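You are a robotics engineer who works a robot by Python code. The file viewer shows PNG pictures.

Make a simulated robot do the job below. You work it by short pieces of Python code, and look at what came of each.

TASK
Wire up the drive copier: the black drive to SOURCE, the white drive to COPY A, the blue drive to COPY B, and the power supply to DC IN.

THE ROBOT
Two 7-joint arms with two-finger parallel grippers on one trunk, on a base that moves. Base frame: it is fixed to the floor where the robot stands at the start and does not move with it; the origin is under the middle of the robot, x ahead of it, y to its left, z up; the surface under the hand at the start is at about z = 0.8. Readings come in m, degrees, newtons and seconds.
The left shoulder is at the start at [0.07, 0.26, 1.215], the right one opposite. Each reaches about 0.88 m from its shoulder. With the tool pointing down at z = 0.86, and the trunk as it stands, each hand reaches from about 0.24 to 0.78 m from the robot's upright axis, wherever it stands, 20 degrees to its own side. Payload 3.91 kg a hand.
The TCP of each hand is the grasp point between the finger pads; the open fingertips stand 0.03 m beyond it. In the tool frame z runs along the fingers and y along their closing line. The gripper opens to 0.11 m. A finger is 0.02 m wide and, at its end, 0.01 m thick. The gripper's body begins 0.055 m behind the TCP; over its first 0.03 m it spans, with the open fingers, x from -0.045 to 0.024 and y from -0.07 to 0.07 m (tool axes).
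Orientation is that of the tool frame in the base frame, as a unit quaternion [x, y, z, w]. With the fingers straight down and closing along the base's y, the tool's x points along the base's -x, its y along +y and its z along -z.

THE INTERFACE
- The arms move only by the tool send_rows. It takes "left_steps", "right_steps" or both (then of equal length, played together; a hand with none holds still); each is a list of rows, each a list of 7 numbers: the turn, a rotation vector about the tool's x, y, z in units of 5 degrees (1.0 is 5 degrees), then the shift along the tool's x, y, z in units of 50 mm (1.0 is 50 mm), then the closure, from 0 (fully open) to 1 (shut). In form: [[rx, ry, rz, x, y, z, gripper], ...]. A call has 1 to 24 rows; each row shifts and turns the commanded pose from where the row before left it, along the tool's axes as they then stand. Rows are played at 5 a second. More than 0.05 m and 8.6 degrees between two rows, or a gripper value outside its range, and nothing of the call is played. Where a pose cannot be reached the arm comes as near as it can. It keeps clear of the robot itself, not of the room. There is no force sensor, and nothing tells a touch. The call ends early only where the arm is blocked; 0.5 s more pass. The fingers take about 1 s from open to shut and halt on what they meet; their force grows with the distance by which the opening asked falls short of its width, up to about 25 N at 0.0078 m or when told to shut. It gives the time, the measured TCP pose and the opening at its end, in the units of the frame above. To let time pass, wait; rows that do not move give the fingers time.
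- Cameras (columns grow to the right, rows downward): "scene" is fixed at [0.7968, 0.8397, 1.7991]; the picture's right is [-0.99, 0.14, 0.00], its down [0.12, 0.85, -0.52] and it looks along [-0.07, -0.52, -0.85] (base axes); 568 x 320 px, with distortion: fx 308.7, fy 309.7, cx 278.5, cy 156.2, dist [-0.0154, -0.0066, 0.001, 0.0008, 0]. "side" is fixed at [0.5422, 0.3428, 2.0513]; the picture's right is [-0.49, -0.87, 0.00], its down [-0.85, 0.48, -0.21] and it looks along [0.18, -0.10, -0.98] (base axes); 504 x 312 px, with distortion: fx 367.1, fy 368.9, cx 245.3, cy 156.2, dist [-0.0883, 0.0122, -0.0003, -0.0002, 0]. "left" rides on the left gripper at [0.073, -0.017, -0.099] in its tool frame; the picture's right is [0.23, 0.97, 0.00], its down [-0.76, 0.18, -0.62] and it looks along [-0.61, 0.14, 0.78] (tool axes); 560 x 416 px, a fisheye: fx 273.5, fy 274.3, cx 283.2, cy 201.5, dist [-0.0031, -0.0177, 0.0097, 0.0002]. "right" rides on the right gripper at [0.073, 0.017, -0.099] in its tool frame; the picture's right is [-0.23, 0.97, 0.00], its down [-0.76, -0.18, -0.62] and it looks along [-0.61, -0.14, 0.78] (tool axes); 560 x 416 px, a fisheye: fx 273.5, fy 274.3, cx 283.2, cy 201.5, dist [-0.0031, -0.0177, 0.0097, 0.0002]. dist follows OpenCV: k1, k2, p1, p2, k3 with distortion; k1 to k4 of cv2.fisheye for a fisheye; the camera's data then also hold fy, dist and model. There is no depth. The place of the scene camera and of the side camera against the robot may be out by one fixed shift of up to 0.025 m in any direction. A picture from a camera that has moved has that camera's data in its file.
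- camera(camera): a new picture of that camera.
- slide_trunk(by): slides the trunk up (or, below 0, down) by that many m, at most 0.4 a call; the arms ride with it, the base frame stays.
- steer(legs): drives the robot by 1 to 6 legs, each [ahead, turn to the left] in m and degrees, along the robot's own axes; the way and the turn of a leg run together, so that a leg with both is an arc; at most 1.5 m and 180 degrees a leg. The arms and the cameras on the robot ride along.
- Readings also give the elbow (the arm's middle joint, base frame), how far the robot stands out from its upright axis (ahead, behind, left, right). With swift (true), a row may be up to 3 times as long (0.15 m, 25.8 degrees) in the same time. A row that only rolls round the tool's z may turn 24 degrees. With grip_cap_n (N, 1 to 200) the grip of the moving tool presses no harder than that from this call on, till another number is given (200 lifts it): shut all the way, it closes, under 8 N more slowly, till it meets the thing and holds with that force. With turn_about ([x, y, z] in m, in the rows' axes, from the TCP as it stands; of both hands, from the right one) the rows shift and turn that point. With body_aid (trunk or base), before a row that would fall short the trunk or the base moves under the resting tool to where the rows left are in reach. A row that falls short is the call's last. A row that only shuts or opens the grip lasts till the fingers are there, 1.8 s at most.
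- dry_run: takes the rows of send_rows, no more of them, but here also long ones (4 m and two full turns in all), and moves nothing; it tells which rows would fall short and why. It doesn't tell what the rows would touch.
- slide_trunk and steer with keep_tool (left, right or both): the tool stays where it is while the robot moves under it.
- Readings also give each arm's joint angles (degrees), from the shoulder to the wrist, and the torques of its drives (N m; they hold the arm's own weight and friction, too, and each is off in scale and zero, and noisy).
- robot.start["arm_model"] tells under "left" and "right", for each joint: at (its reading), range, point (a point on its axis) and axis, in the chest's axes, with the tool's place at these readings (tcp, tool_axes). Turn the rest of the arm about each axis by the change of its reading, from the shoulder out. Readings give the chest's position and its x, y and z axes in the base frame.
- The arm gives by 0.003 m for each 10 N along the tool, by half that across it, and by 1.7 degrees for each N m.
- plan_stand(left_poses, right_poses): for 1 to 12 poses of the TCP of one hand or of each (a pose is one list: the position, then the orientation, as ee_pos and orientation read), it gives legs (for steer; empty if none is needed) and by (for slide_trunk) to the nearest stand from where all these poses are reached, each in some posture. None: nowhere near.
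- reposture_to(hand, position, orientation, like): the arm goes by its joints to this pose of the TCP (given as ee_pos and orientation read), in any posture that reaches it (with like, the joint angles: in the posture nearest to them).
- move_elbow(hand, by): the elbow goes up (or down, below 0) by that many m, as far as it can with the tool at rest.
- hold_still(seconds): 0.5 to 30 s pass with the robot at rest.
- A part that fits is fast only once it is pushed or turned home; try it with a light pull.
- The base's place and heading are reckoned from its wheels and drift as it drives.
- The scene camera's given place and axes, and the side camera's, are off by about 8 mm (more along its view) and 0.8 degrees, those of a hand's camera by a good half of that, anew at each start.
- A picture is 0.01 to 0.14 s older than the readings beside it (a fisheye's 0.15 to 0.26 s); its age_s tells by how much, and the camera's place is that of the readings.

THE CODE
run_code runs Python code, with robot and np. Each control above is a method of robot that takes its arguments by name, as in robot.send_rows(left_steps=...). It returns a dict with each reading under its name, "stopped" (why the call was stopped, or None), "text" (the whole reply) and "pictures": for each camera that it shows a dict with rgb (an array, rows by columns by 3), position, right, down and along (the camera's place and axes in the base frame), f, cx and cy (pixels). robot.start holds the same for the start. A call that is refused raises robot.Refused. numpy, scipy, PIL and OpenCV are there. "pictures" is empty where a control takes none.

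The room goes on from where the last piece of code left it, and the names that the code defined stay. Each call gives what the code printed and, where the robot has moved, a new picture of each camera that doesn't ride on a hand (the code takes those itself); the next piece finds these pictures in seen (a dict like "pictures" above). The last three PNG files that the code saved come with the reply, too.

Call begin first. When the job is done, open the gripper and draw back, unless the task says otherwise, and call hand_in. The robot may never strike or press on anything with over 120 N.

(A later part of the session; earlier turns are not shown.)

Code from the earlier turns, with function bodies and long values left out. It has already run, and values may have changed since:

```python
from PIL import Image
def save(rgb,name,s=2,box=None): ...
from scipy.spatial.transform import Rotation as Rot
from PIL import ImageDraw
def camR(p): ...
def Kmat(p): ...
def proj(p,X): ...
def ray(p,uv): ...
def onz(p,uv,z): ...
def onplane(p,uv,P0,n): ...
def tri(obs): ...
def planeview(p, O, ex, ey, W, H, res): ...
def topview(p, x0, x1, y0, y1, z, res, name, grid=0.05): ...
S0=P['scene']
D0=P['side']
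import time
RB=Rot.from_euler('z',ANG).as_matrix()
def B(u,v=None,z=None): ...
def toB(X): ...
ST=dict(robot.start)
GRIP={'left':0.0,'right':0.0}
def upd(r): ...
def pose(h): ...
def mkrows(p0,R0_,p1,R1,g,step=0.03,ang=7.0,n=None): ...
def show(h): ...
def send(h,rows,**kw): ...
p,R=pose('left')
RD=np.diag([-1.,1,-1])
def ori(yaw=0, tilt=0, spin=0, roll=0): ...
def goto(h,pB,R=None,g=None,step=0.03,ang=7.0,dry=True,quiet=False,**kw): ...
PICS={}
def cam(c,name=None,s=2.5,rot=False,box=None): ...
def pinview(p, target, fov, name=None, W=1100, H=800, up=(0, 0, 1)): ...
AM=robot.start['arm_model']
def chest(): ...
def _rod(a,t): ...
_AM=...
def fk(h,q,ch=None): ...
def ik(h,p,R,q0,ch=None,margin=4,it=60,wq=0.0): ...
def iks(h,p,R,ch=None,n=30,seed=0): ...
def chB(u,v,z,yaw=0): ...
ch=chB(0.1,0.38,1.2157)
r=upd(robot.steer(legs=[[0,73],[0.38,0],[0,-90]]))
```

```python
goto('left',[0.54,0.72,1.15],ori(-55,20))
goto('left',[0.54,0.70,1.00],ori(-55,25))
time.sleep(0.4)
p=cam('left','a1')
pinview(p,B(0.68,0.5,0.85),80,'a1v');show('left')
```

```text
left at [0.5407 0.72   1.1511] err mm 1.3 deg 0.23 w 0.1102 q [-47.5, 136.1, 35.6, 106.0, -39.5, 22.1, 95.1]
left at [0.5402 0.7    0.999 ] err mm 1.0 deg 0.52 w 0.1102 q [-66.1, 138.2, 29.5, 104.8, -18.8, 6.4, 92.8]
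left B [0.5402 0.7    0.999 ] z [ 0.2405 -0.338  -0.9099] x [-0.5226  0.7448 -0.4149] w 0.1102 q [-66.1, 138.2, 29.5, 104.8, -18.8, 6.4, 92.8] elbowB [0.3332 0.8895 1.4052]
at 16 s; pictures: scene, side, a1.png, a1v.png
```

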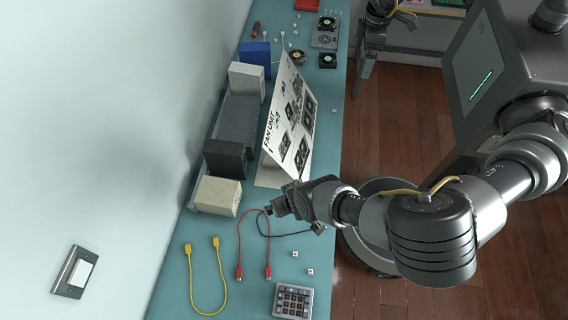

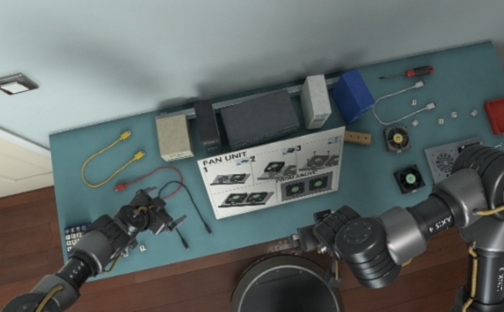

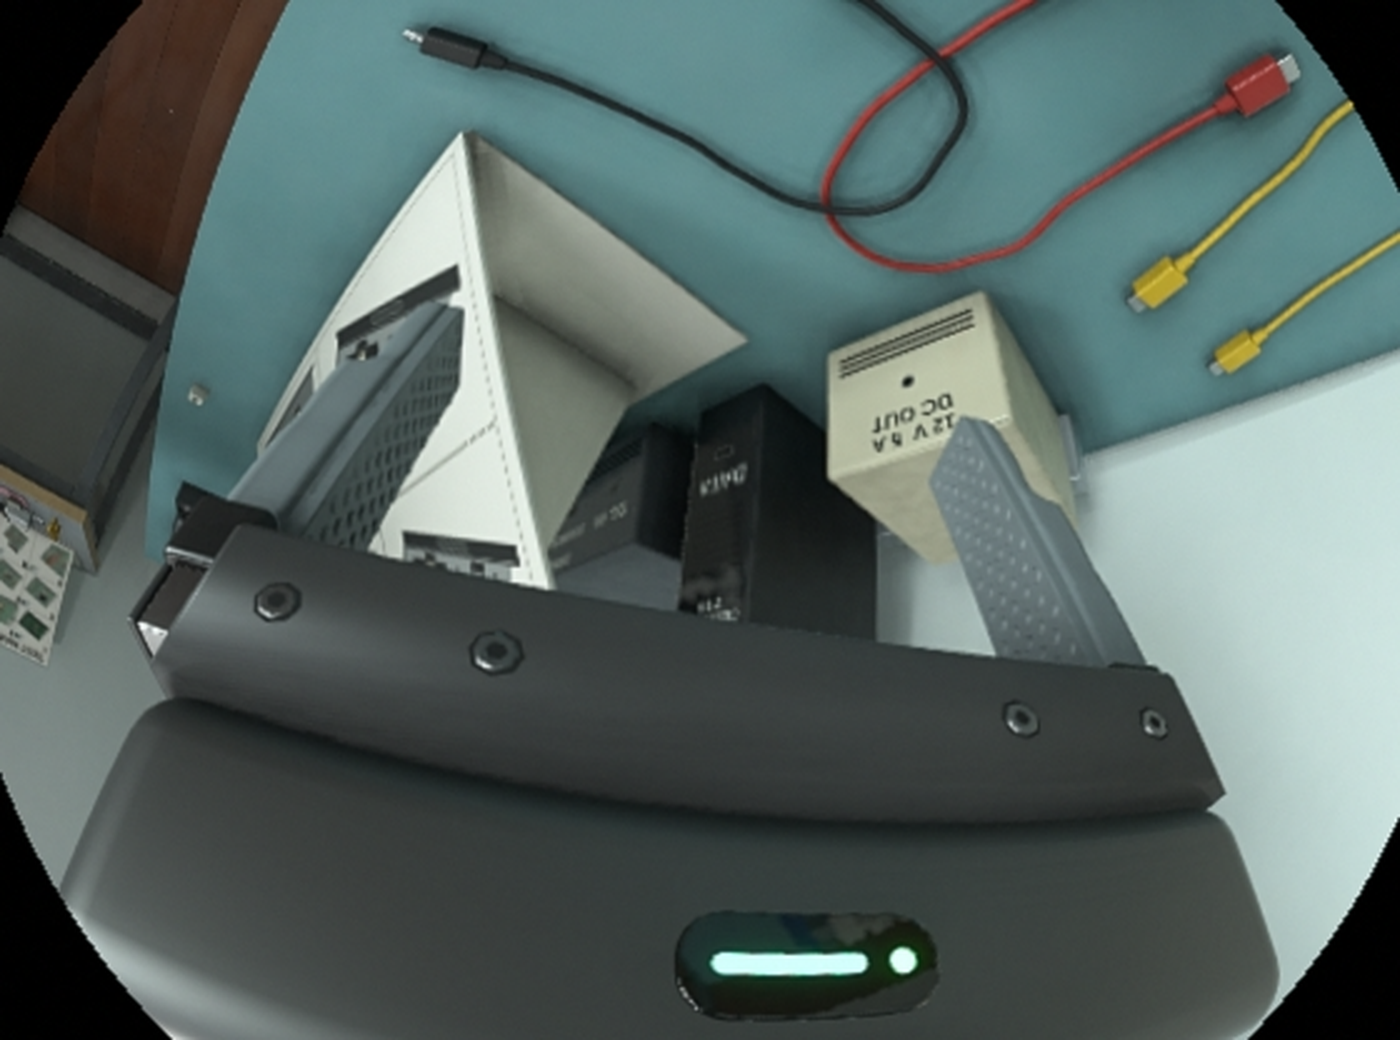

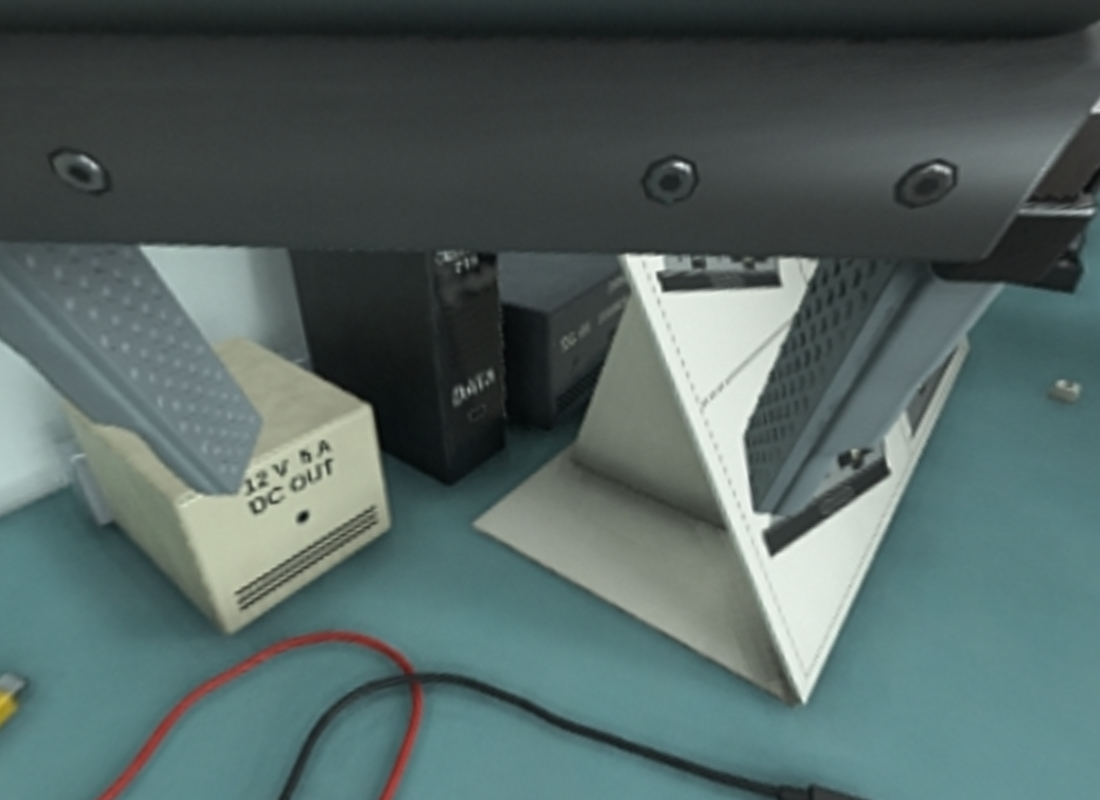

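```python
def topB(p,u0,u1,v0,v1,z,res,name,grid=0.05,alpha=60):
    W=int(round((v1-v0)/res));H=int(round((u1-u0)/res))
    im=Image.fromarray(planeview(p,B(u1,v1,z),B(0,-1,0),B(-1,0,0),W,H,res))
    if grid:
        dr=ImageDraw.Draw(im,'RGBA')
        for x in np.arange(np.ceil(u0/grid)*grid,u1,grid):
            j=(u1-x)/res;dr.line([(0,j),(W,j)],fill=(255,255,0,alpha));dr.text((2,j),'%.3f'%x,fill=(255,255,0,255))
        for y in np.arange(np.ceil(v0/grid)*grid,v1,grid):
            i=(v1-y)/res;dr.line([(i,0),(i,H)],fill=(255,255,0,alpha));dr.text((i,2),'%.3f'%y,fill=(255,255,0,255))
    if name: im.save(name+'.png')
    return im
topB(D0,0.3,1.0,-0.65,1.2,0.8,0.001,'topB',0.1)
goto('left',[0.54,0.72,1.15],ori(-55,20))
goto('left',[0.45,0.8,1.25],ori(0,10))
time.sleep(.4)
cam('left','a2',2)
cam('right','a3',2);
```

```text
left at [0.5398 0.7222 1.1522] err mm 3.1 deg 0.35 w 0.1102 q [-44.0, 138.8, 28.3, 106.8, -32.7, 23.0, 97.4]
left at [0.4496 0.7987 1.2469] err mm 3.4 deg 0.30 w 0.1102 q [-21.4, 135.4, 24.9, 117.9, -57.3, 25.8, 146.5]
at 20 s; pictures: scene, side, topB.png, a2.png, a3.png
```

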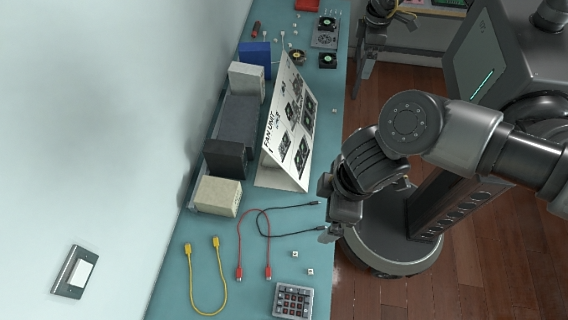

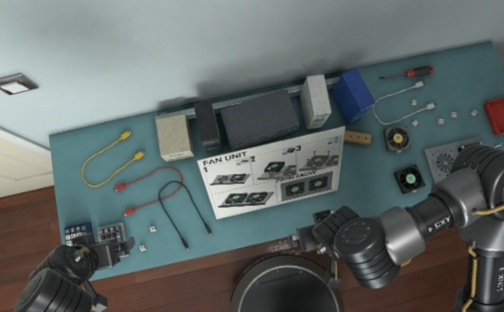

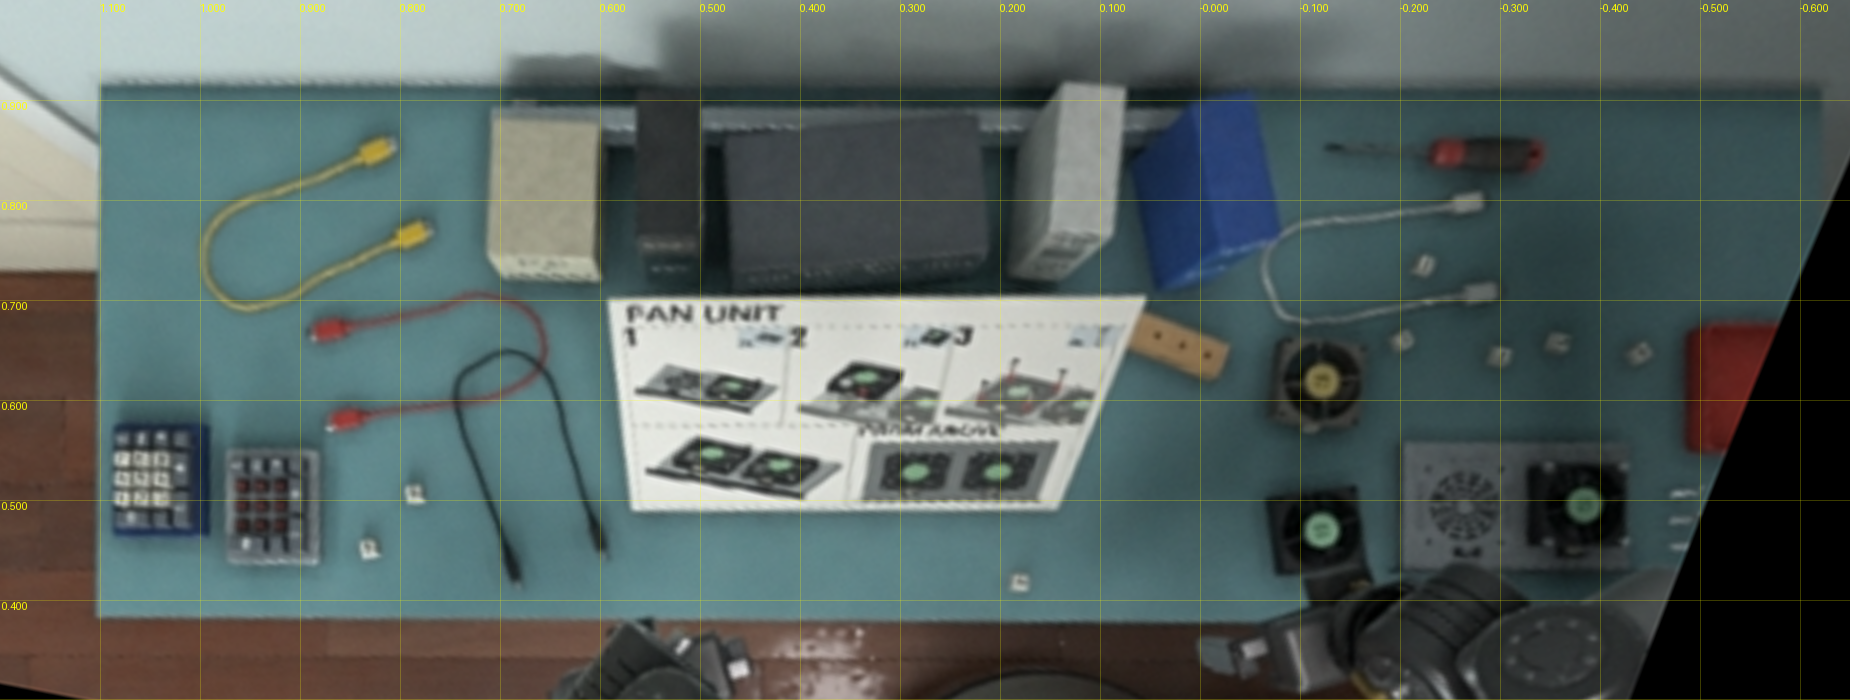

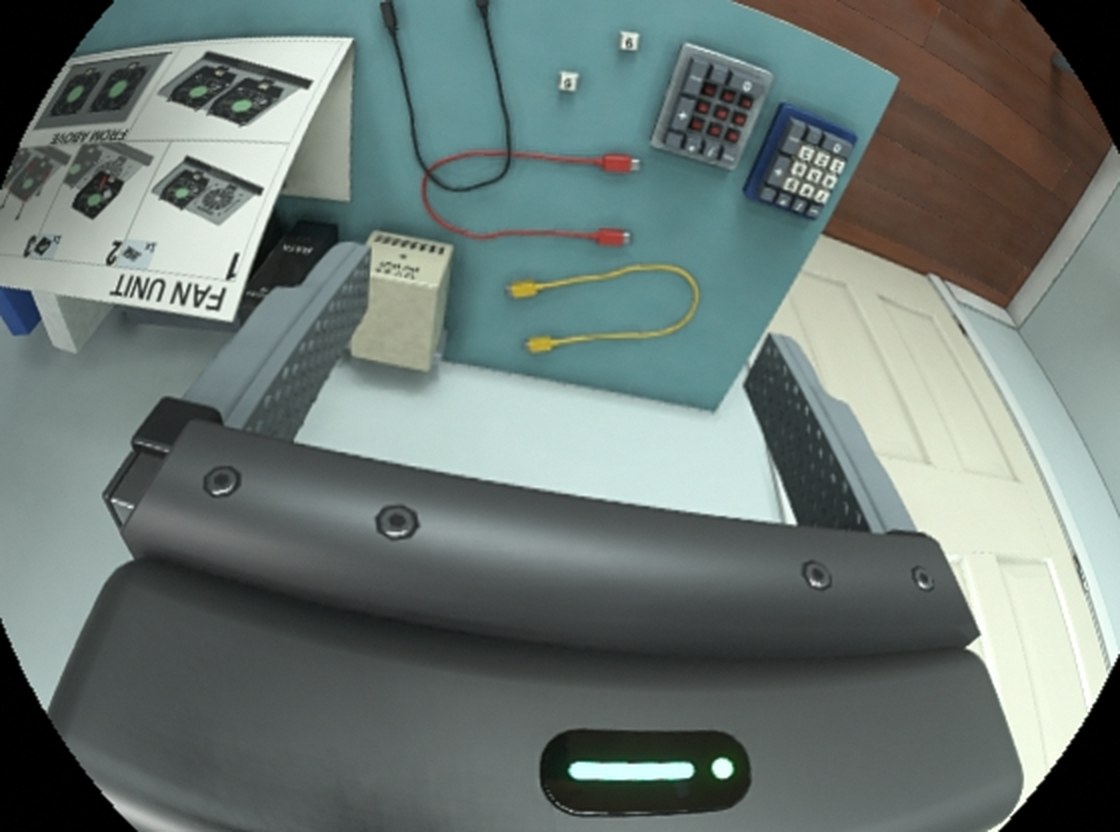

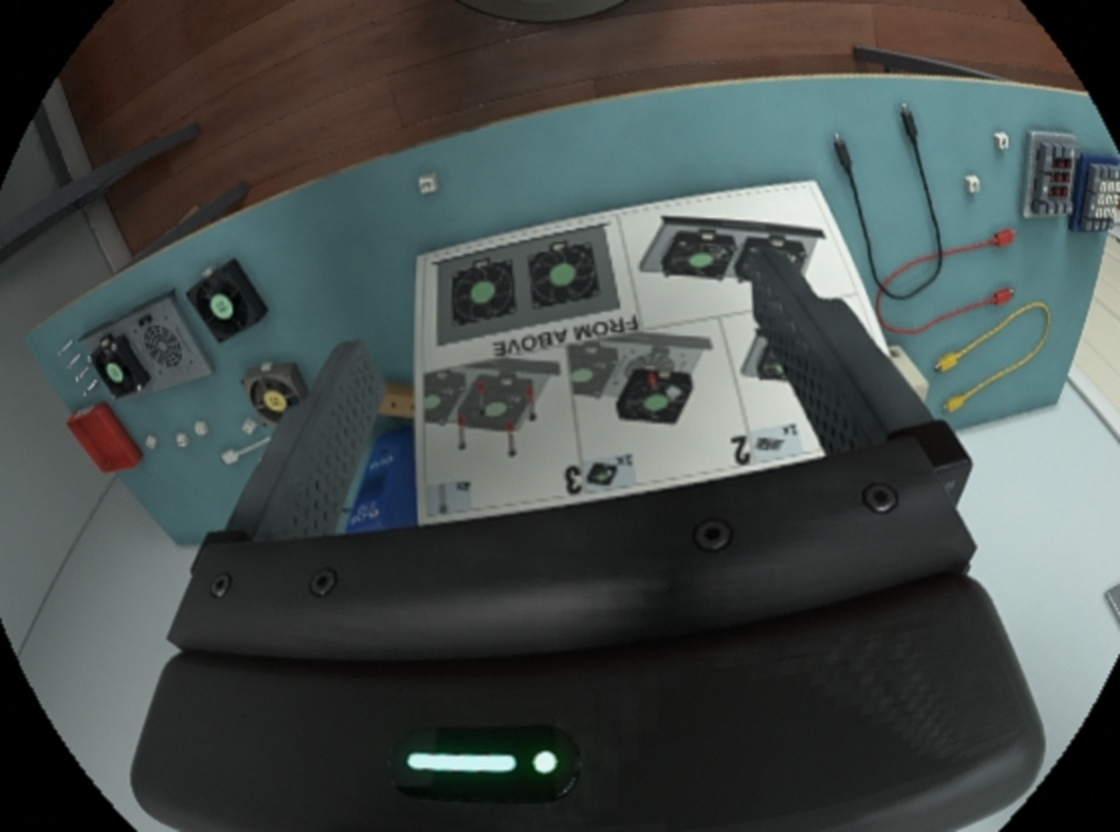

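```python
goto('right',[0.35,0.0,1.25],ori(-60,10))
time.sleep(.4)
cam('right','a4',2);
goto('right',[0.25,-0.15,1.25],ori(-110,25))
time.sleep(.4)
p=cam('right','a5',2);show('right')
```

```text
right at [ 0.348  -0.0015  1.2525] err mm 3.5 deg 0.42 w 0.1099 q [157.4, 53.4, -128.5, 142.4, -82.5, 31.0, -132.7]
DRY: right hand would fall short: row 3, 5, 6, 7, 8 (row 3: joint 1, 3, 4 at its end (1 is at the shoulder); short by 0.023 m and 7.0 degrees; another posture of the arm reaches the last pose; with body_aid the robot looks for a place from which the rows are in reach)
Traceback (most recent call last):
  File "code10", line 5, in <module>
    goto('right',[0.25,-0.15,1.25],ori(-110,25))
    ~~~~^^^^^^^^^^^^^^^^^^^^^^^^^^^^^^^^^^^^^^^^
  File "code5", line 15, in goto
    print('DRY:',t); raise RuntimeError('unreachable')
                     ^^^^^^^^^^^^^^^^^^^^^^^^^^^^^^^^^
RuntimeError: unreachable
at 24 s; pictures: scene, side, a4.png
```

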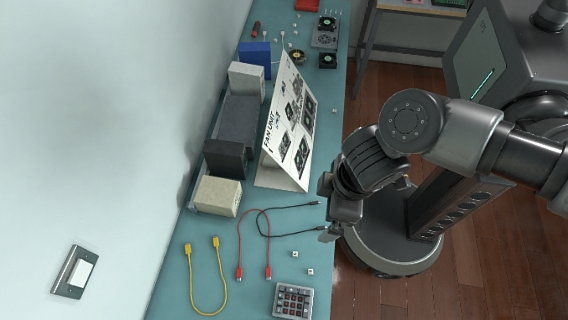

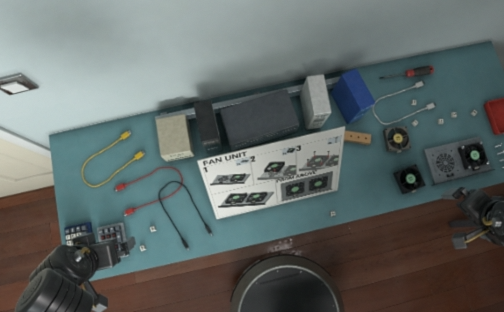

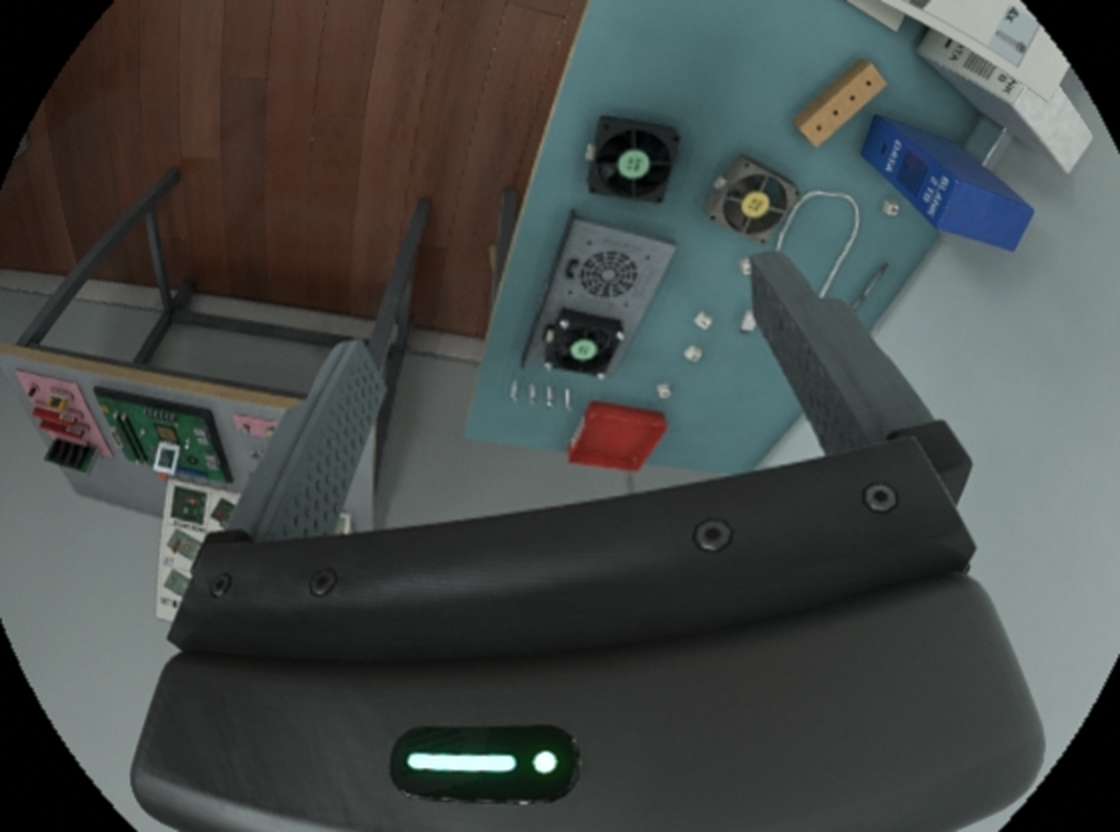

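```python
CMD={}
def repo(h,pB,R,like=None):
    kw=dict(hand=h,position=[float(x) for x in B(pB)],orientation=[float(x) for x in Rot.from_matrix(R).as_quat()])
    if like is not None: kw['like']=[float(x) for x in like]
    r=upd(robot.reposture_to(**kw))
    if r['stopped']: print('STOPPED',r['stopped'])
    CMD[h]=(B(pB),R.copy());rep(h);return r
def rep(h):
    p,Rm=pose(h);p1,R=CMD[h]
    print(h,'at',toB(p),'err mm',np.round(toB(p-p1)*1e3,1),'deg',np.round(toB(np.degrees(Rot.from_matrix(Rm@R.T).as_rotvec())),2),'w',ST[h+'_width'],'q',ST[h+'_joint angles'])
def goto(h,pB=None,R=None,g=None,step=0.03,ang=7.0,dry=True,quiet=False,n=None,**kw):
    p0,R0_=CMD[h]
    p1=B(pB) if pB is not None else p0
    if R is None: R=R0_
    if g is None: g=GRIP[h]
    rows=mkrows(p0,R0_,p1,R,g,step,ang,n)
    if dry:
        t=robot.dry_run(**{h+'_steps':mkrows(p0,R0_,p1,R,g,n=min(24,len(rows)))})['text']
        if 'every row is in reach' not in t:
            print('DRY:',t); raise RuntimeError('unreachable')
    GRIP[h]=g
    r=send(h,rows,**kw)
    CMD[h]=(p1,R.copy())
    e=np.linalg.norm(pose(h)[0]-p1)
    if not quiet or e>0.003: rep(h)
    if r['stopped'] or 'short' in r['text']:
        print(r['text']);raise RuntimeError('stopped')
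    return r
repo('left',[0.45,0.8,1.25],ori(0,10),ST['left_joint angles'])
goto('left',[0.60,0.70,1.22],ori(-45,0))
goto('left',[0.70,0.58,1.17],ori(-90,0))
time.sleep(.4)
p=cam('left','a6',2.5)
show('left')
```

```text
left at [0.4497 0.799  1.2515] err mm [-0.3 -1.   1.5] deg [-0.13 -0.11 -0.16] w 0.1102 q [-21.1, 135.5, 24.8, 117.3, -57.5, 26.3, 145.9]
DRY: left hand would fall short: row 6, 7 (row 6: joint 2, 5 at its end (1 is at the shoulder); short by 0.01 m and 2.0 degrees; another posture of the arm reaches the last pose; with body_aid the robot looks for a place from which the rows are in reach)
Traceback (most recent call last):
  File "code11", line 31, in <module>
    goto('left',[0.60,0.70,1.22],ori(-45,0))
    ~~~~^^^^^^^^^^^^^^^^^^^^^^^^^^^^^^^^^^^^
  File "code11", line 21, in goto
    print('DRY:',t); raise RuntimeError('unreachable')
                     ^^^^^^^^^^^^^^^^^^^^^^^^^^^^^^^^^
RuntimeError: unreachable
at 24 s; pictures: scene, side
```

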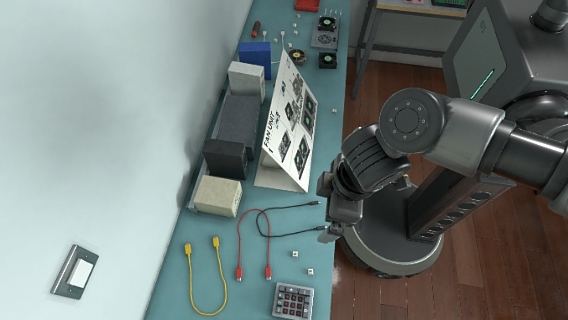

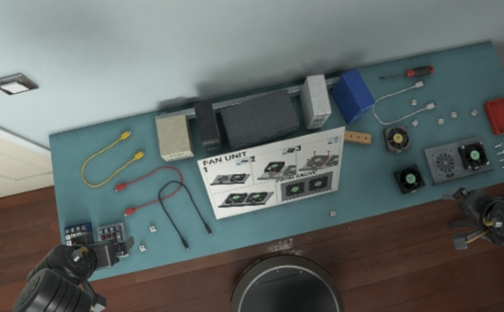

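```python
def bestik(h,pB,R,ch=None,n=14,elbow_min=1.0):
    o=[a for a in iks(h,B(pB),R,ch,n=n) if a[2][3][2]>elbow_min]
    if not o: return None
    # null-space polish toward mid-range
    res=[]
    m=_AM[h];mid=m['rg'].mean(1);half=(m['rg'][:,1]-m['rg'][:,0])/2
    for mg,q,pts in o[:5]:
        for k in range(25):
            pp,RR,pts,axs=fk(h,q,ch);J=np.vstack([np.cross(axs,pp-pts).T,0.3*axs.T])
            N=np.linalg.svd(J)[2][-1]
            def c(q): 
                d=np.minimum(q-m['rg'][:,0],m['rg'][:,1]-q); return np.sum(np.exp(-d/12))+ 5*max(0,elbow_min+0.05-fk(h,q,ch)[2][3][2])
            cand=[ik(h,B(pB),R,q+s*5*N,ch,it=6) for s in(1,-1)]
            cand=[(c(a),a) for a,e in cand if e<1e-3]
            if not cand: break
            b=min(cand,key=lambda t:t[0])
            if b[0]>=c(q)-1e-4: break
            q=b[1]
        res.append((min((q-m['rg'][:,0]).min(),(m['rg'][:,1]-q).min()),q,fk(h,q,ch)[2]))
    res.sort(key=lambda a:-a[0]);return res[0]
def pb(h,pB,R,ch=None,**k):
    a=bestik(h,pB,R,ch,**k)
    print(h,pB,'NONE' if a is None else (round(a[0]),np.round(a[1]),toB(a[2][3]).round(2)));return a
t=time.time()
for cu,cz in[(0.0,1.3),(0.12,1.3),(0.12,1.2),(0.12,1.42),(0.05,1.1)]:
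    ch=chB(cu,0.38,cz);print('chest',cu,cz)
    pb('left',[0.70,0.45,0.865],ori(0,28),ch)
    pb('left',[0.70,0.65,0.865],ori(0,28),ch)
    pb('left',[0.45,0.60,0.83],ori(-165,28),ch)
    pb('left',[0.58,0.86,0.83],ori(95,28),ch)
    pb('left',[0.63,0.355,1.04],ori(0,-30,90),ch)
    pb('left',[0.63,0.355,1.04],ori(0,-30,-90),ch)
print(time.time()-t)
```

```text
chest 0.0 1.3
left [0.7, 0.45, 0.865] (24, array([ 49.,   1., -42.,  53., -35., -64.,  72.]), array([0.37, 0.63, 1.07]))
left [0.7, 0.65, 0.865] (28, array([ 34.,   5.,  -2.,  68., -17., -73.,  17.]), array([0.3 , 0.67, 1.  ]))
left [0.45, 0.6, 0.83] (22, array([  79.,   21., -122.,   76.,  -62.,   25.,  -20.]), array([0.42, 0.75, 1.22]))
left [0.58, 0.86, 0.83] (20, array([ 33.,  21., -25.,  60.,  40., -95.,  65.]), array([0.29, 0.76, 1.02]))
left [0.63, 0.355, 1.04] NONE
left [0.63, 0.355, 1.04] NONE
chest 0.12 1.3
left [0.7, 0.45, 0.865] NONE
left [0.7, 0.65, 0.865] NONE
left [0.45, 0.6, 0.83] NONE
left [0.58, 0.86, 0.83] (14, array([  80.,   40., -126.,   87.,  -70.,  -22., -122.]), array([0.49, 0.87, 1.23]))
left [0.63, 0.355, 1.04] NONE
left [0.63, 0.355, 1.04] (4, array([ 105.,  -19., -141.,   56.,  -52.,   70., -100.]), array([0.54, 0.5 , 1.37]))
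chest 0.12 1.2
left [0.7, 0.45, 0.865] NONE
left [0.7, 0.65, 0.865] NONE
left [0.45, 0.6, 0.83] NONE
left [0.58, 0.86, 0.83] (7, array([  97.,   43., -133.,  101.,  -77.,  -15., -116.]), array([0.48, 0.88, 1.21]))
left [0.63, 0.355, 1.04] NONE
left [0.63, 0.355, 1.04] (5, array([ 118.,  -18., -141.,   62.,  -45.,   79.,  -93.]), array([0.51, 0.51, 1.34]))
chest 0.12 1.42
left [0.7, 0.45, 0.865] (31, array([ 33.,   8., -57.,  68., -19., -62.,  75.]), array([0.41, 0.67, 1.11]))
left [0.7, 0.65, 0.865] (51, array([ 40.,  34., -68.,  77., -33., -44.,  95.]), array([0.41, 0.83, 1.17]))
left [0.45, 0.6, 0.83] (27, array([  60.,   26., -116.,   81.,  -57.,    5.,  -21.]), array([0.49, 0.78, 1.23]))
left [0.58, 0.86, 0.83] (30, array([ 15.,  15., -14.,  64.,  54., -78.,  52.]), array([0.31, 0.73, 1.07]))
left [0.63, 0.355, 1.04] NONE
left [0.63, 0.355, 1.04] NONE
chest 0.05 1.1
left [0.7, 0.45, 0.865] NONE
left [0.7, 0.65, 0.865] NONE
left [0.45, 0.6, 0.83] NONE
left [0.58, 0.86, 0.83] (7, array([106., -16., 127.,  98.,  28.,  17., -82.]), array([0.48, 0.56, 1.19]))
left [0.63, 0.355, 1.04] NONE
left [0.63, 0.355, 1.04] NONE
12.296984672546387
at 24 s; pictures: none, as the robot has not moved
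```

```python
def fkb(h,Q,ch=None):
    m=_AM[h];c,C=ch if ch is not None else chest();N=len(Q)
    R=np.tile(C,(N,1,1));t=np.tile(c,(N,1));pts=np.zeros((N,7,3));axs=np.zeros((N,7,3))
    for i in range(7):
        a=m['ax'][i];pts[:,i]=R@m['pt'][i]+t;axs[:,i]=R@a
        K=np.array([[0,-a[2],a[1]],[a[2],0,-a[0]],[-a[1],a[0],0]]);th=np.radians(Q[:,i]-m['at'][i])[:,None,None]
        Ri=np.eye(3)+np.sin(th)*K+(1-np.cos(th))*(K@K)
        t=t+np.einsum('nij,nj->ni',R,m['pt'][i]-Ri@m['pt'][i]);R=R@Ri
    return R@m['tcp']+t,R@m['Rt'],pts,axs
def ikb(h,p,R,ch=None,N=400,Q=None,it=45,seed=0):
    m=_AM[h];lo,hi=m['rg'][:,0],m['rg'][:,1]
    if Q is None: Q=np.random.default_rng(seed).uniform(lo,hi,(N,7))
    Q=np.array(Q,float)
    for k in range(it):
        pp,RR,pts,axs=fkb(h,Q,ch)
        e=np.c_[p-pp,0.3*Rot.from_matrix(R@RR.transpose(0,2,1)).as_rotvec()]
        J=np.concatenate([np.cross(axs,pp[:,None]-pts),0.3*axs],2).transpose(0,2,1)
        dq=np.degrees(np.einsum('nji,nj->ni',J,np.linalg.solve(J@J.transpose(0,2,1)+3e-4*np.eye(6),e[...,None])[...,0]))
        dq*=np.minimum(1,30/np.maximum(1e-9,abs(dq).max(1)))[:,None]
        Q=Q+dq
        Q=(Q-(lo+hi)/2+180)%360-180+(lo+hi)/2
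        if k<it-12: Q=np.clip(Q,lo-10,hi+10)
    ok=np.linalg.norm(e,axis=1)<1e-3
    mg=np.minimum(Q-lo,hi-Q).min(1)
    return Q[ok],mg[ok],pts[ok]
def pb(h,pB,R,ch=None,elbow_min=1.02,verbose=True,near=None,top=1):
    Q,mg,pts=ikb(h,B(pB),R,ch)
    ok=(pts[:,3,2]>elbow_min)&(mg>0)&(pts[:,4,2]>0.88)
    if not ok.any():
        if verbose: print(h,np.round(pB,3),'NONE')
        return None
    Q,mg,pts=Q[ok],mg[ok],pts[ok]
    sc=mg if near is None else np.minimum(mg,25)-0.05*np.abs(Q-near).sum(1)
    o=np.argsort(-sc);shown=[]
    for i in o:
        if all(abs(Q[i]-s).max()>45 for s in shown):
            shown.append(Q[i])
            if verbose: print(h,np.round(pB,3),round(mg[i]),np.round(Q[i]),toB(pts[i,3]).round(2))
            if len(shown)>=top: break
    return Q[o[0]]
t=time.time()
for cu,cz in[(0.0,1.4),(0.07,1.4),(0.14,1.4),(0.14,1.3)]:
    ch=chB(cu,0.38,cz);print('chest',cu,cz)
    pb('left',[0.70,0.35,0.865],ori(0,28),ch)
    pb('left',[0.70,0.65,0.865],ori(0,28),ch)
    pb('left',[0.45,0.60,0.83],ori(-165,28),ch)
    pb('left',[0.58,0.86,0.83],ori(95,28),ch)
    pb('left',[0.76,0.79,0.83],ori(-70,28),ch)
    for tl in(-30,-15):
        pb('left',[0.63,0.355,1.04],ori(0,tl,90),ch)
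        pb('left',[0.63,0.355,1.04],ori(0,tl,-90),ch)
print(time.time()-t)
```

```text
chest 0.0 1.4
left [0.7   0.35  0.865] NONE
left [0.7   0.65  0.865] 41 [  63.   19. -103.   43.  -32.  -14.  113.] [0.4  0.73 1.23]
left [0.45 0.6  0.83] 24 [  66.   13. -123.   52.  -60.   27.  -32.] [0.41 0.7  1.23]
left [0.58 0.86 0.83] 38 [ 35.  19. -22.  40.   1. -76. 101.] [0.3  0.75 1.12]
left [0.76 0.79 0.83] NONE
left [0.63  0.355 1.04 ] NONE
left [0.63  0.355 1.04 ] NONE
left [0.63  0.355 1.04 ] NONE
left [0.63  0.355 1.04 ] NONE
chest 0.07 1.4
left [0.7   0.35  0.865] 14 [ 47.  -9. -66.  39. -23. -53.  84.] [0.42 0.55 1.16]
left [0.7   0.65  0.865] 51 [ 59.  30. -96.  68. -33. -31. 114.] [0.43 0.8  1.22]
left [0.45 0.6  0.83] 27 [  65.   22. -120.   74.  -57.   14.  -22.] [0.46 0.76 1.23]
left [0.58 0.86 0.83] 36 [ 23.  15. -15.  57.  48. -79.  56.] [0.31 0.73 1.07]
left [0.76 0.79 0.83] NONE
left [0.63  0.355 1.04 ] 1 [  69.  -22.   11.    4.  -32. -105.  -36.] [0.48 0.5  1.3 ]
left [0.63  0.355 1.04 ] 1 [  68.  -22.   11.    6.  -32. -106.  144.] [0.48 0.5  1.3 ]
left [0.63  0.355 1.04 ] 2 [  94.  -21. -145.   48.  -48.   52.   80.] [0.49 0.49 1.4 ]
left [0.63  0.355 1.04 ] 2 [  93.  -21. -143.   46.  -50.   52. -102.] [0.49 0.49 1.4 ]
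chest 0.14 1.4
left [0.7   0.35  0.865] 22 [ 41.  -1. -70.  62. -30. -65.  97.] [0.47 0.6  1.12]
left [0.7   0.65  0.865] 51 [ 54.  38. -93.  85. -33. -42. 115.] [0.47 0.85 1.21]
left [0.45 0.6  0.83] 28 [  62.   28. -119.   89.  -55.    3.  -15.] [0.51 0.79 1.22]
left [0.58 0.86 0.83] 28 [ 11.  21. -21.  74.  56. -87.  55.] [0.31 0.76 1.05]
left [0.76 0.79 0.83] NONE
left [0.63  0.355 1.04 ] 4 [  94.  -19. -143.   56.  -46.   61.   84.] [0.56 0.5  1.4 ]
left [0.63  0.355 1.04 ] 4 [  94.  -19. -142.   55.  -48.   61.  -97.] [0.56 0.5  1.4 ]
left [0.63  0.355 1.04 ] 13 [  90.  -10. -115.   66.  -70.   24.   77.] [0.58 0.55 1.38]
left [0.63  0.355 1.04 ] 13 [  90.  -10. -117.   66.  -68.   26. -102.] [0.58 0.55 1.39]
chest 0.14 1.3
left [0.7   0.35  0.865] 20 [ 41.  -3. -51.  74. -60. -81. 110.] [0.47 0.59 1.03]
left [0.7   0.65  0.865] 34 [ 69.  41. -99. 100. -50. -41. 136.] [0.49 0.87 1.19]
left [0.45 0.6  0.83] 26 [  75.   32. -121.  108.  -57.    5.   -3.] [0.53 0.82 1.2 ]
left [0.58 0.86 0.83] 15 [  82.   41. -131.   92.  -69.  -22. -118.] [0.51 0.87 1.24]
left [0.76 0.79 0.83] 41 [  70.   39. -106.   44.  -43.   32.   36.] [0.5  0.85 1.19]
left [0.63  0.355 1.04 ] 7 [ 107.  -16. -137.   65.  -48.   65.   87.] [0.56 0.52 1.38]
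left [0.63  0.355 1.04 ] 7 [ 106.  -16. -136.   64.  -52.   64.  -96.] [0.56 0.51 1.38]
left [0.63  0.355 1.04 ] 14 [ 103.   -9. -115.   75.  -68.   35.   84.] [0.57 0.56 1.37]
left [0.63  0.355 1.04 ] 14 [ 104.   -9. -116.   75.  -67.   35.  -96.] [0.57 0.56 1.37]
6.540125370025635
at 24 s; pictures: none, as the robot has not moved
```

```python
def anchor(h):
    p,R=pose(h); return repo(h,toB(p),R,ST[h+'_joint angles'])
def basestate():
    x,y,a=ST['robot x, y, heading'];c,C=chest()
    print('base B',toB([x,y,0])[:2],'head',a+16.6,'chest',toB(c))
r=upd(robot.slide_trunk(by=0.085))
r=upd(robot.steer(legs=[[0.14,-1.5]]));print(r['stopped']);basestate()
q=pb('left',[0.58,0.78,1.25],ori(-20,5),top=3,near=np.array([70,40,-100,90,-50,0,110]))
repo('left',[0.58,0.78,1.25],ori(-20,5),q)
q=pb('right',[0.55,0.0,1.25],ori(0,5),top=3,near=np.array([70,40,-100,90,-50,0,110]))
repo('right',[0.55,0.0,1.25],ori(0,5),q);
```

```text
None
base B [0.1353 0.3805] head 0.20000000000000284 chest [0.1406 0.3792 1.3991]
left [0.58 0.78 1.25] 12 [ 138.   56. -134.  122.  -72.   17.  129.] [0.38 0.94 1.55]
left [0.58 0.78 1.25] 19 [-37. 127.  37. 122. -65.  18. 130.] [0.38 0.93 1.58]
left [0.58 0.78 1.25] 14 [136.  -9. 129. 123.  46.  20. 143.] [0.49 0.6  1.65]
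left at [0.5812 0.7799 1.2504] err mm [ 1.2 -0.1  0.4] deg [-0.26  0.05 -0.17] w 0.1102 q [138.1, 56.1, -134.1, 121.4, -71.2, 17.1, 129.0]
right [0.55 0.   1.25] 13 [ 140.   55. -134.  130.  -71.   15.  158.] [ 0.37 -0.18  1.57]
right [0.55 0.   1.25] 13 [-30. 133.  27. 131. -56.  16. 158.] [ 0.37 -0.15  1.62]
right [0.55 0.   1.25] 11 [139. -12. 132. 131.  41.  16. 161.] [0.47 0.18 1.67]
right at [0.5486 0.0006 1.2507] err mm [-1.4  0.6  0.7] deg [-0.01  0.25  0.26] w 0.1099 q [137.2, 56.6, -128.7, 130.7, -74.5, 15.5, 158.4]
at 40 s; pictures: scene, side
```

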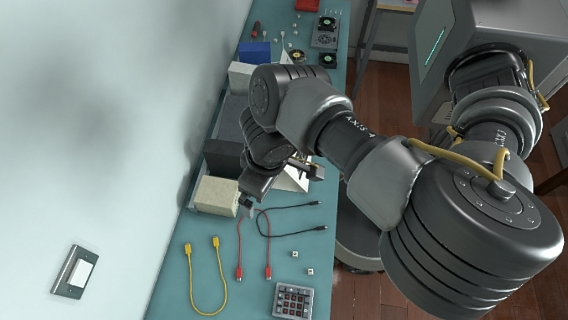

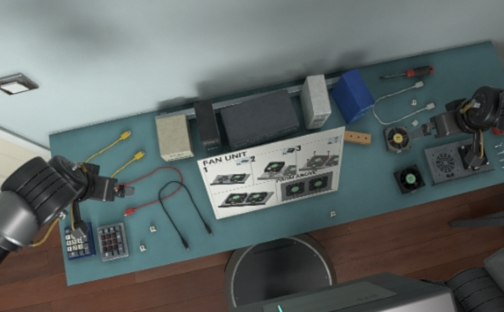

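```python
goto('left',[0.68,0.66,1.12],ori(-90,5))
time.sleep(.4)
p=cam('left','a6',2.5)
goto('right',[0.68,0.04,1.12],ori(90,5))
time.sleep(.4)
p=cam('right','a7',2.5)
```

```text
left at [0.6801 0.6592 1.1194] err mm [ 0.1 -0.8 -0.6] deg [ 0.14  0.19 -0.01] w 0.1102 q [107.4, 34.9, -124.2, 98.8, -59.9, 12.9, 62.8]
right at [0.6807 0.0409 1.1187] err mm [ 0.7  0.9 -1.3] deg [ 0.18 -0.16  0.31] w 0.1099 q [107.9, 42.0, -124.5, 96.9, -62.0, 13.5, 53.7]
at 45 s; pictures: scene, side, a6.png, a7.png
```

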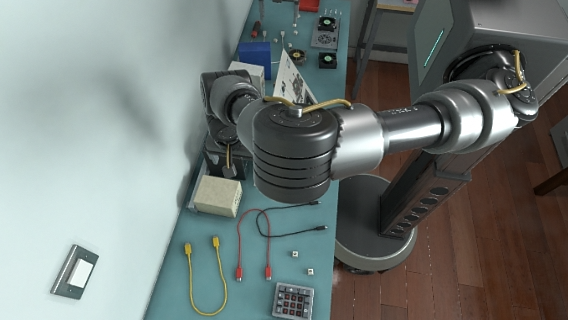

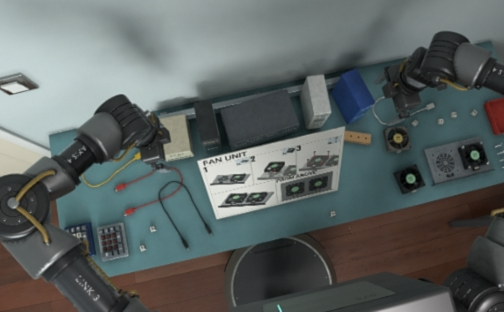

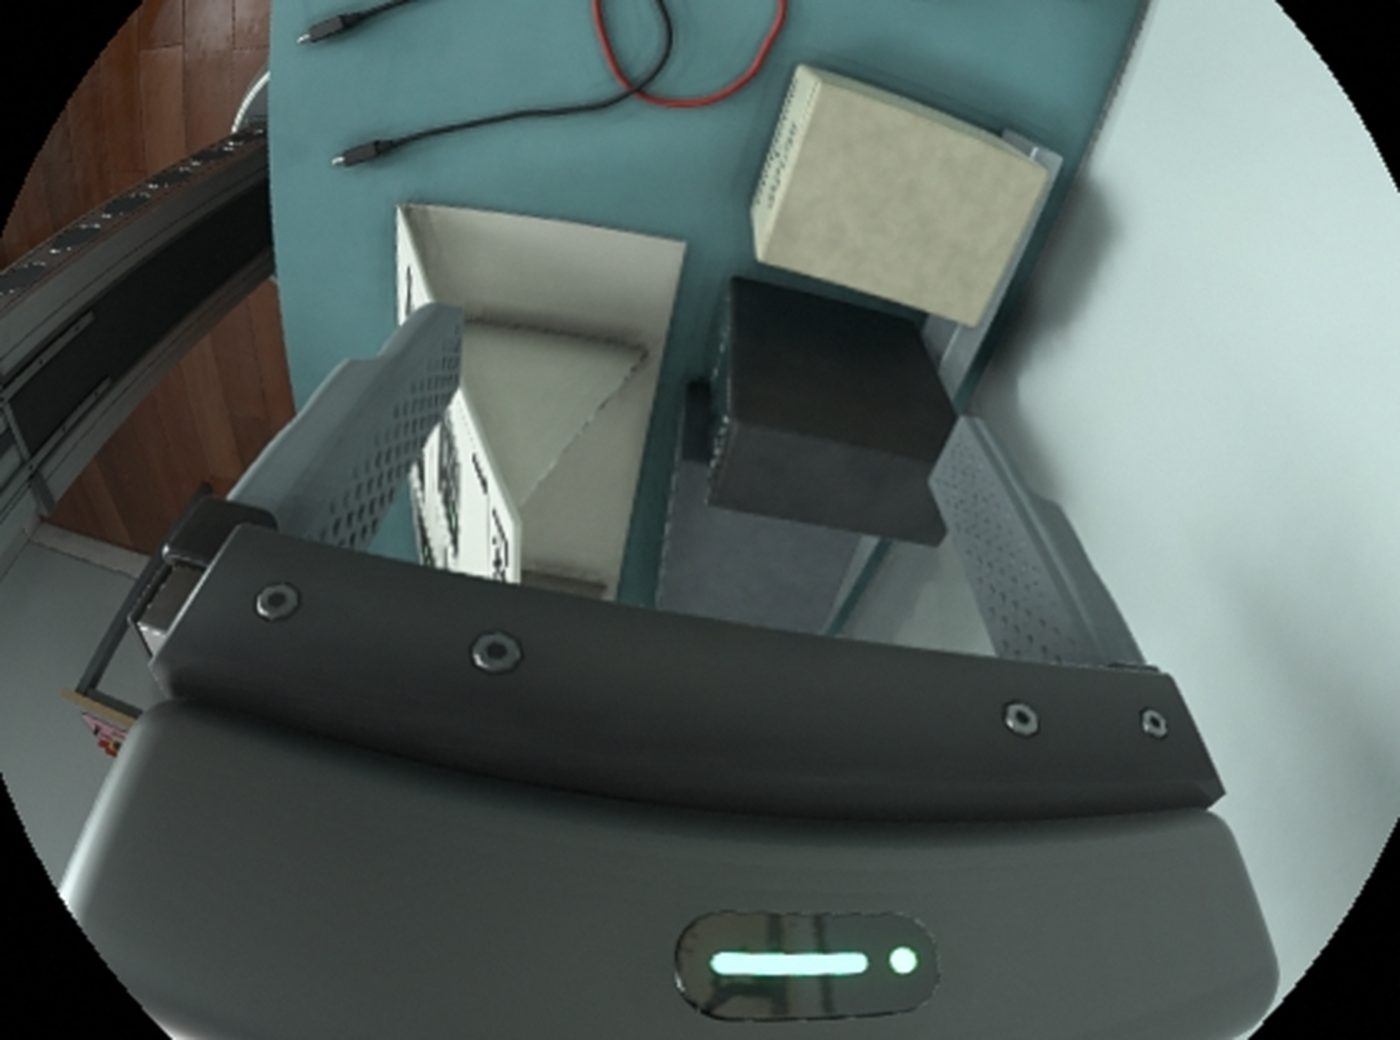

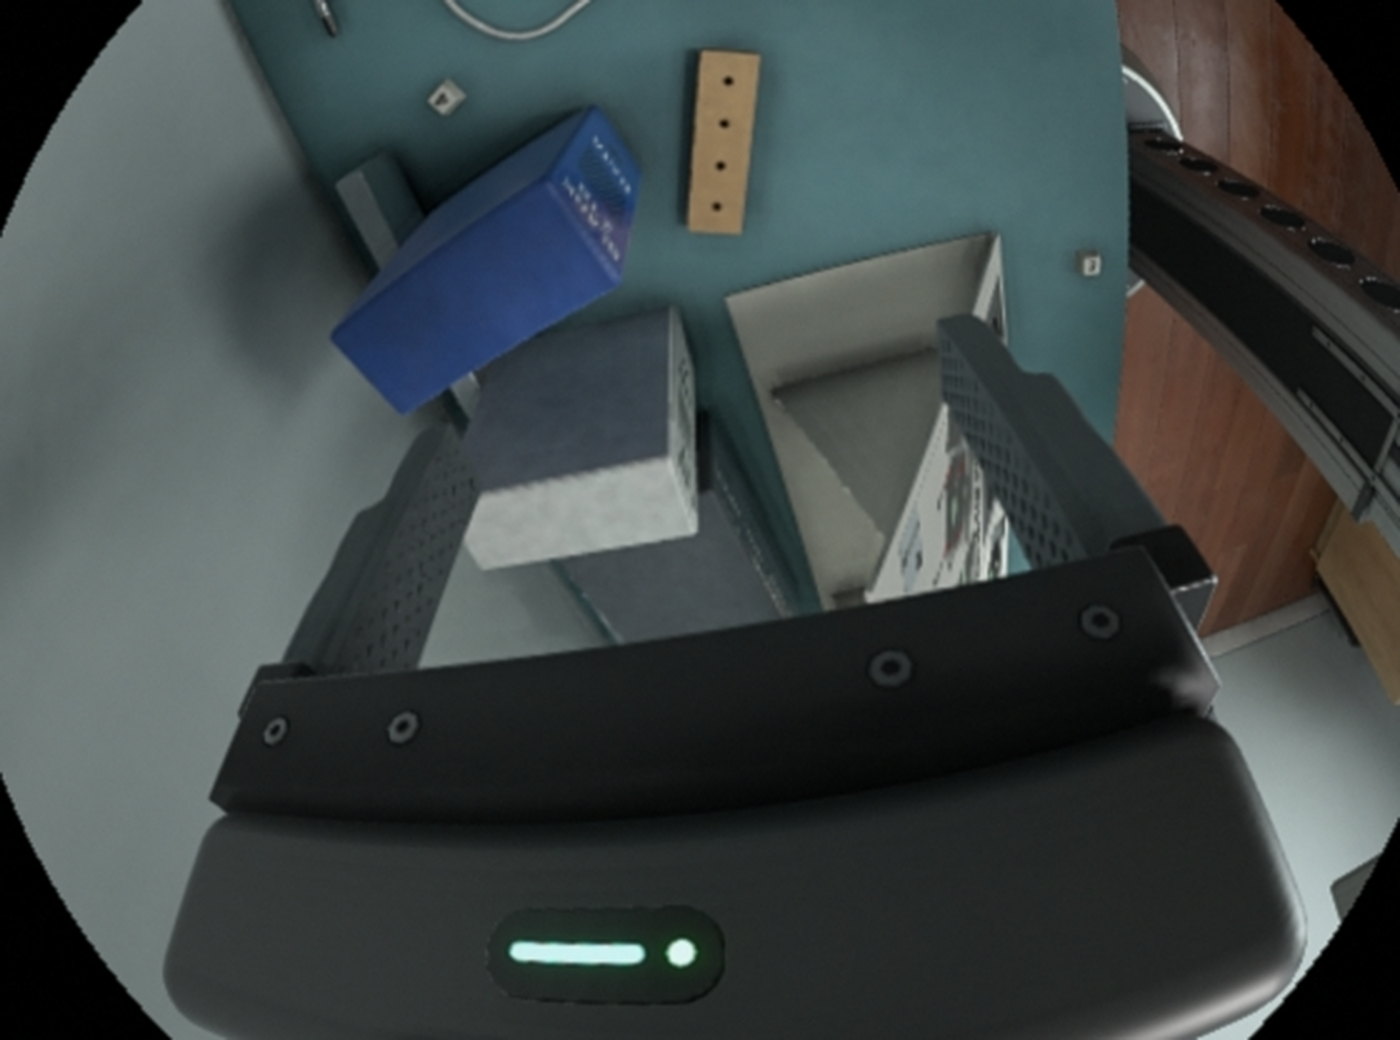

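```python
def px(x,y,s=2.5,box=(0,0)): return ((x+.5)/s-.5+box[0],(y+.5)/s-.5+box[1])
a6=PICS['a6'];a7=PICS['a7']
for nm,p,uv in [('FL',a6,px(398,205)),('RL',a6,px(686,242)),('RR',a7,px(726,297)),('FR',a7,px(997,233)),('gussetL',a6,px(648,348)),('gussetR',a7,px(772,392)),('key',a7,px(1090,265))]:
    print(nm,toB(onz(p,uv,0.801)))
print('TL',toB(onplane(a6,px(521,522),B(0,0.566,0),B(0,1,0))))
topB(a6,0.38,0.92,0.2,0.8,0.8,0.0006,'t1',0.05)
topB(a7,0.38,0.92,-0.15,0.45,0.8,0.0006,'t2',0.05);
```

```text
FL [0.4835 0.5756 0.801 ]
RL [0.6772 0.5807 0.801 ]
RR [0.6871 0.1605 0.801 ]
FR [0.4997 0.1455 0.801 ]
gussetL [0.668  0.4976 0.801 ]
gussetR [0.6705 0.2427 0.801 ]
key [0.4252 0.1776 0.801 ]
TL [0.6333 0.566  1.0472]
at 45 s; pictures: t1.png, t2.png
```

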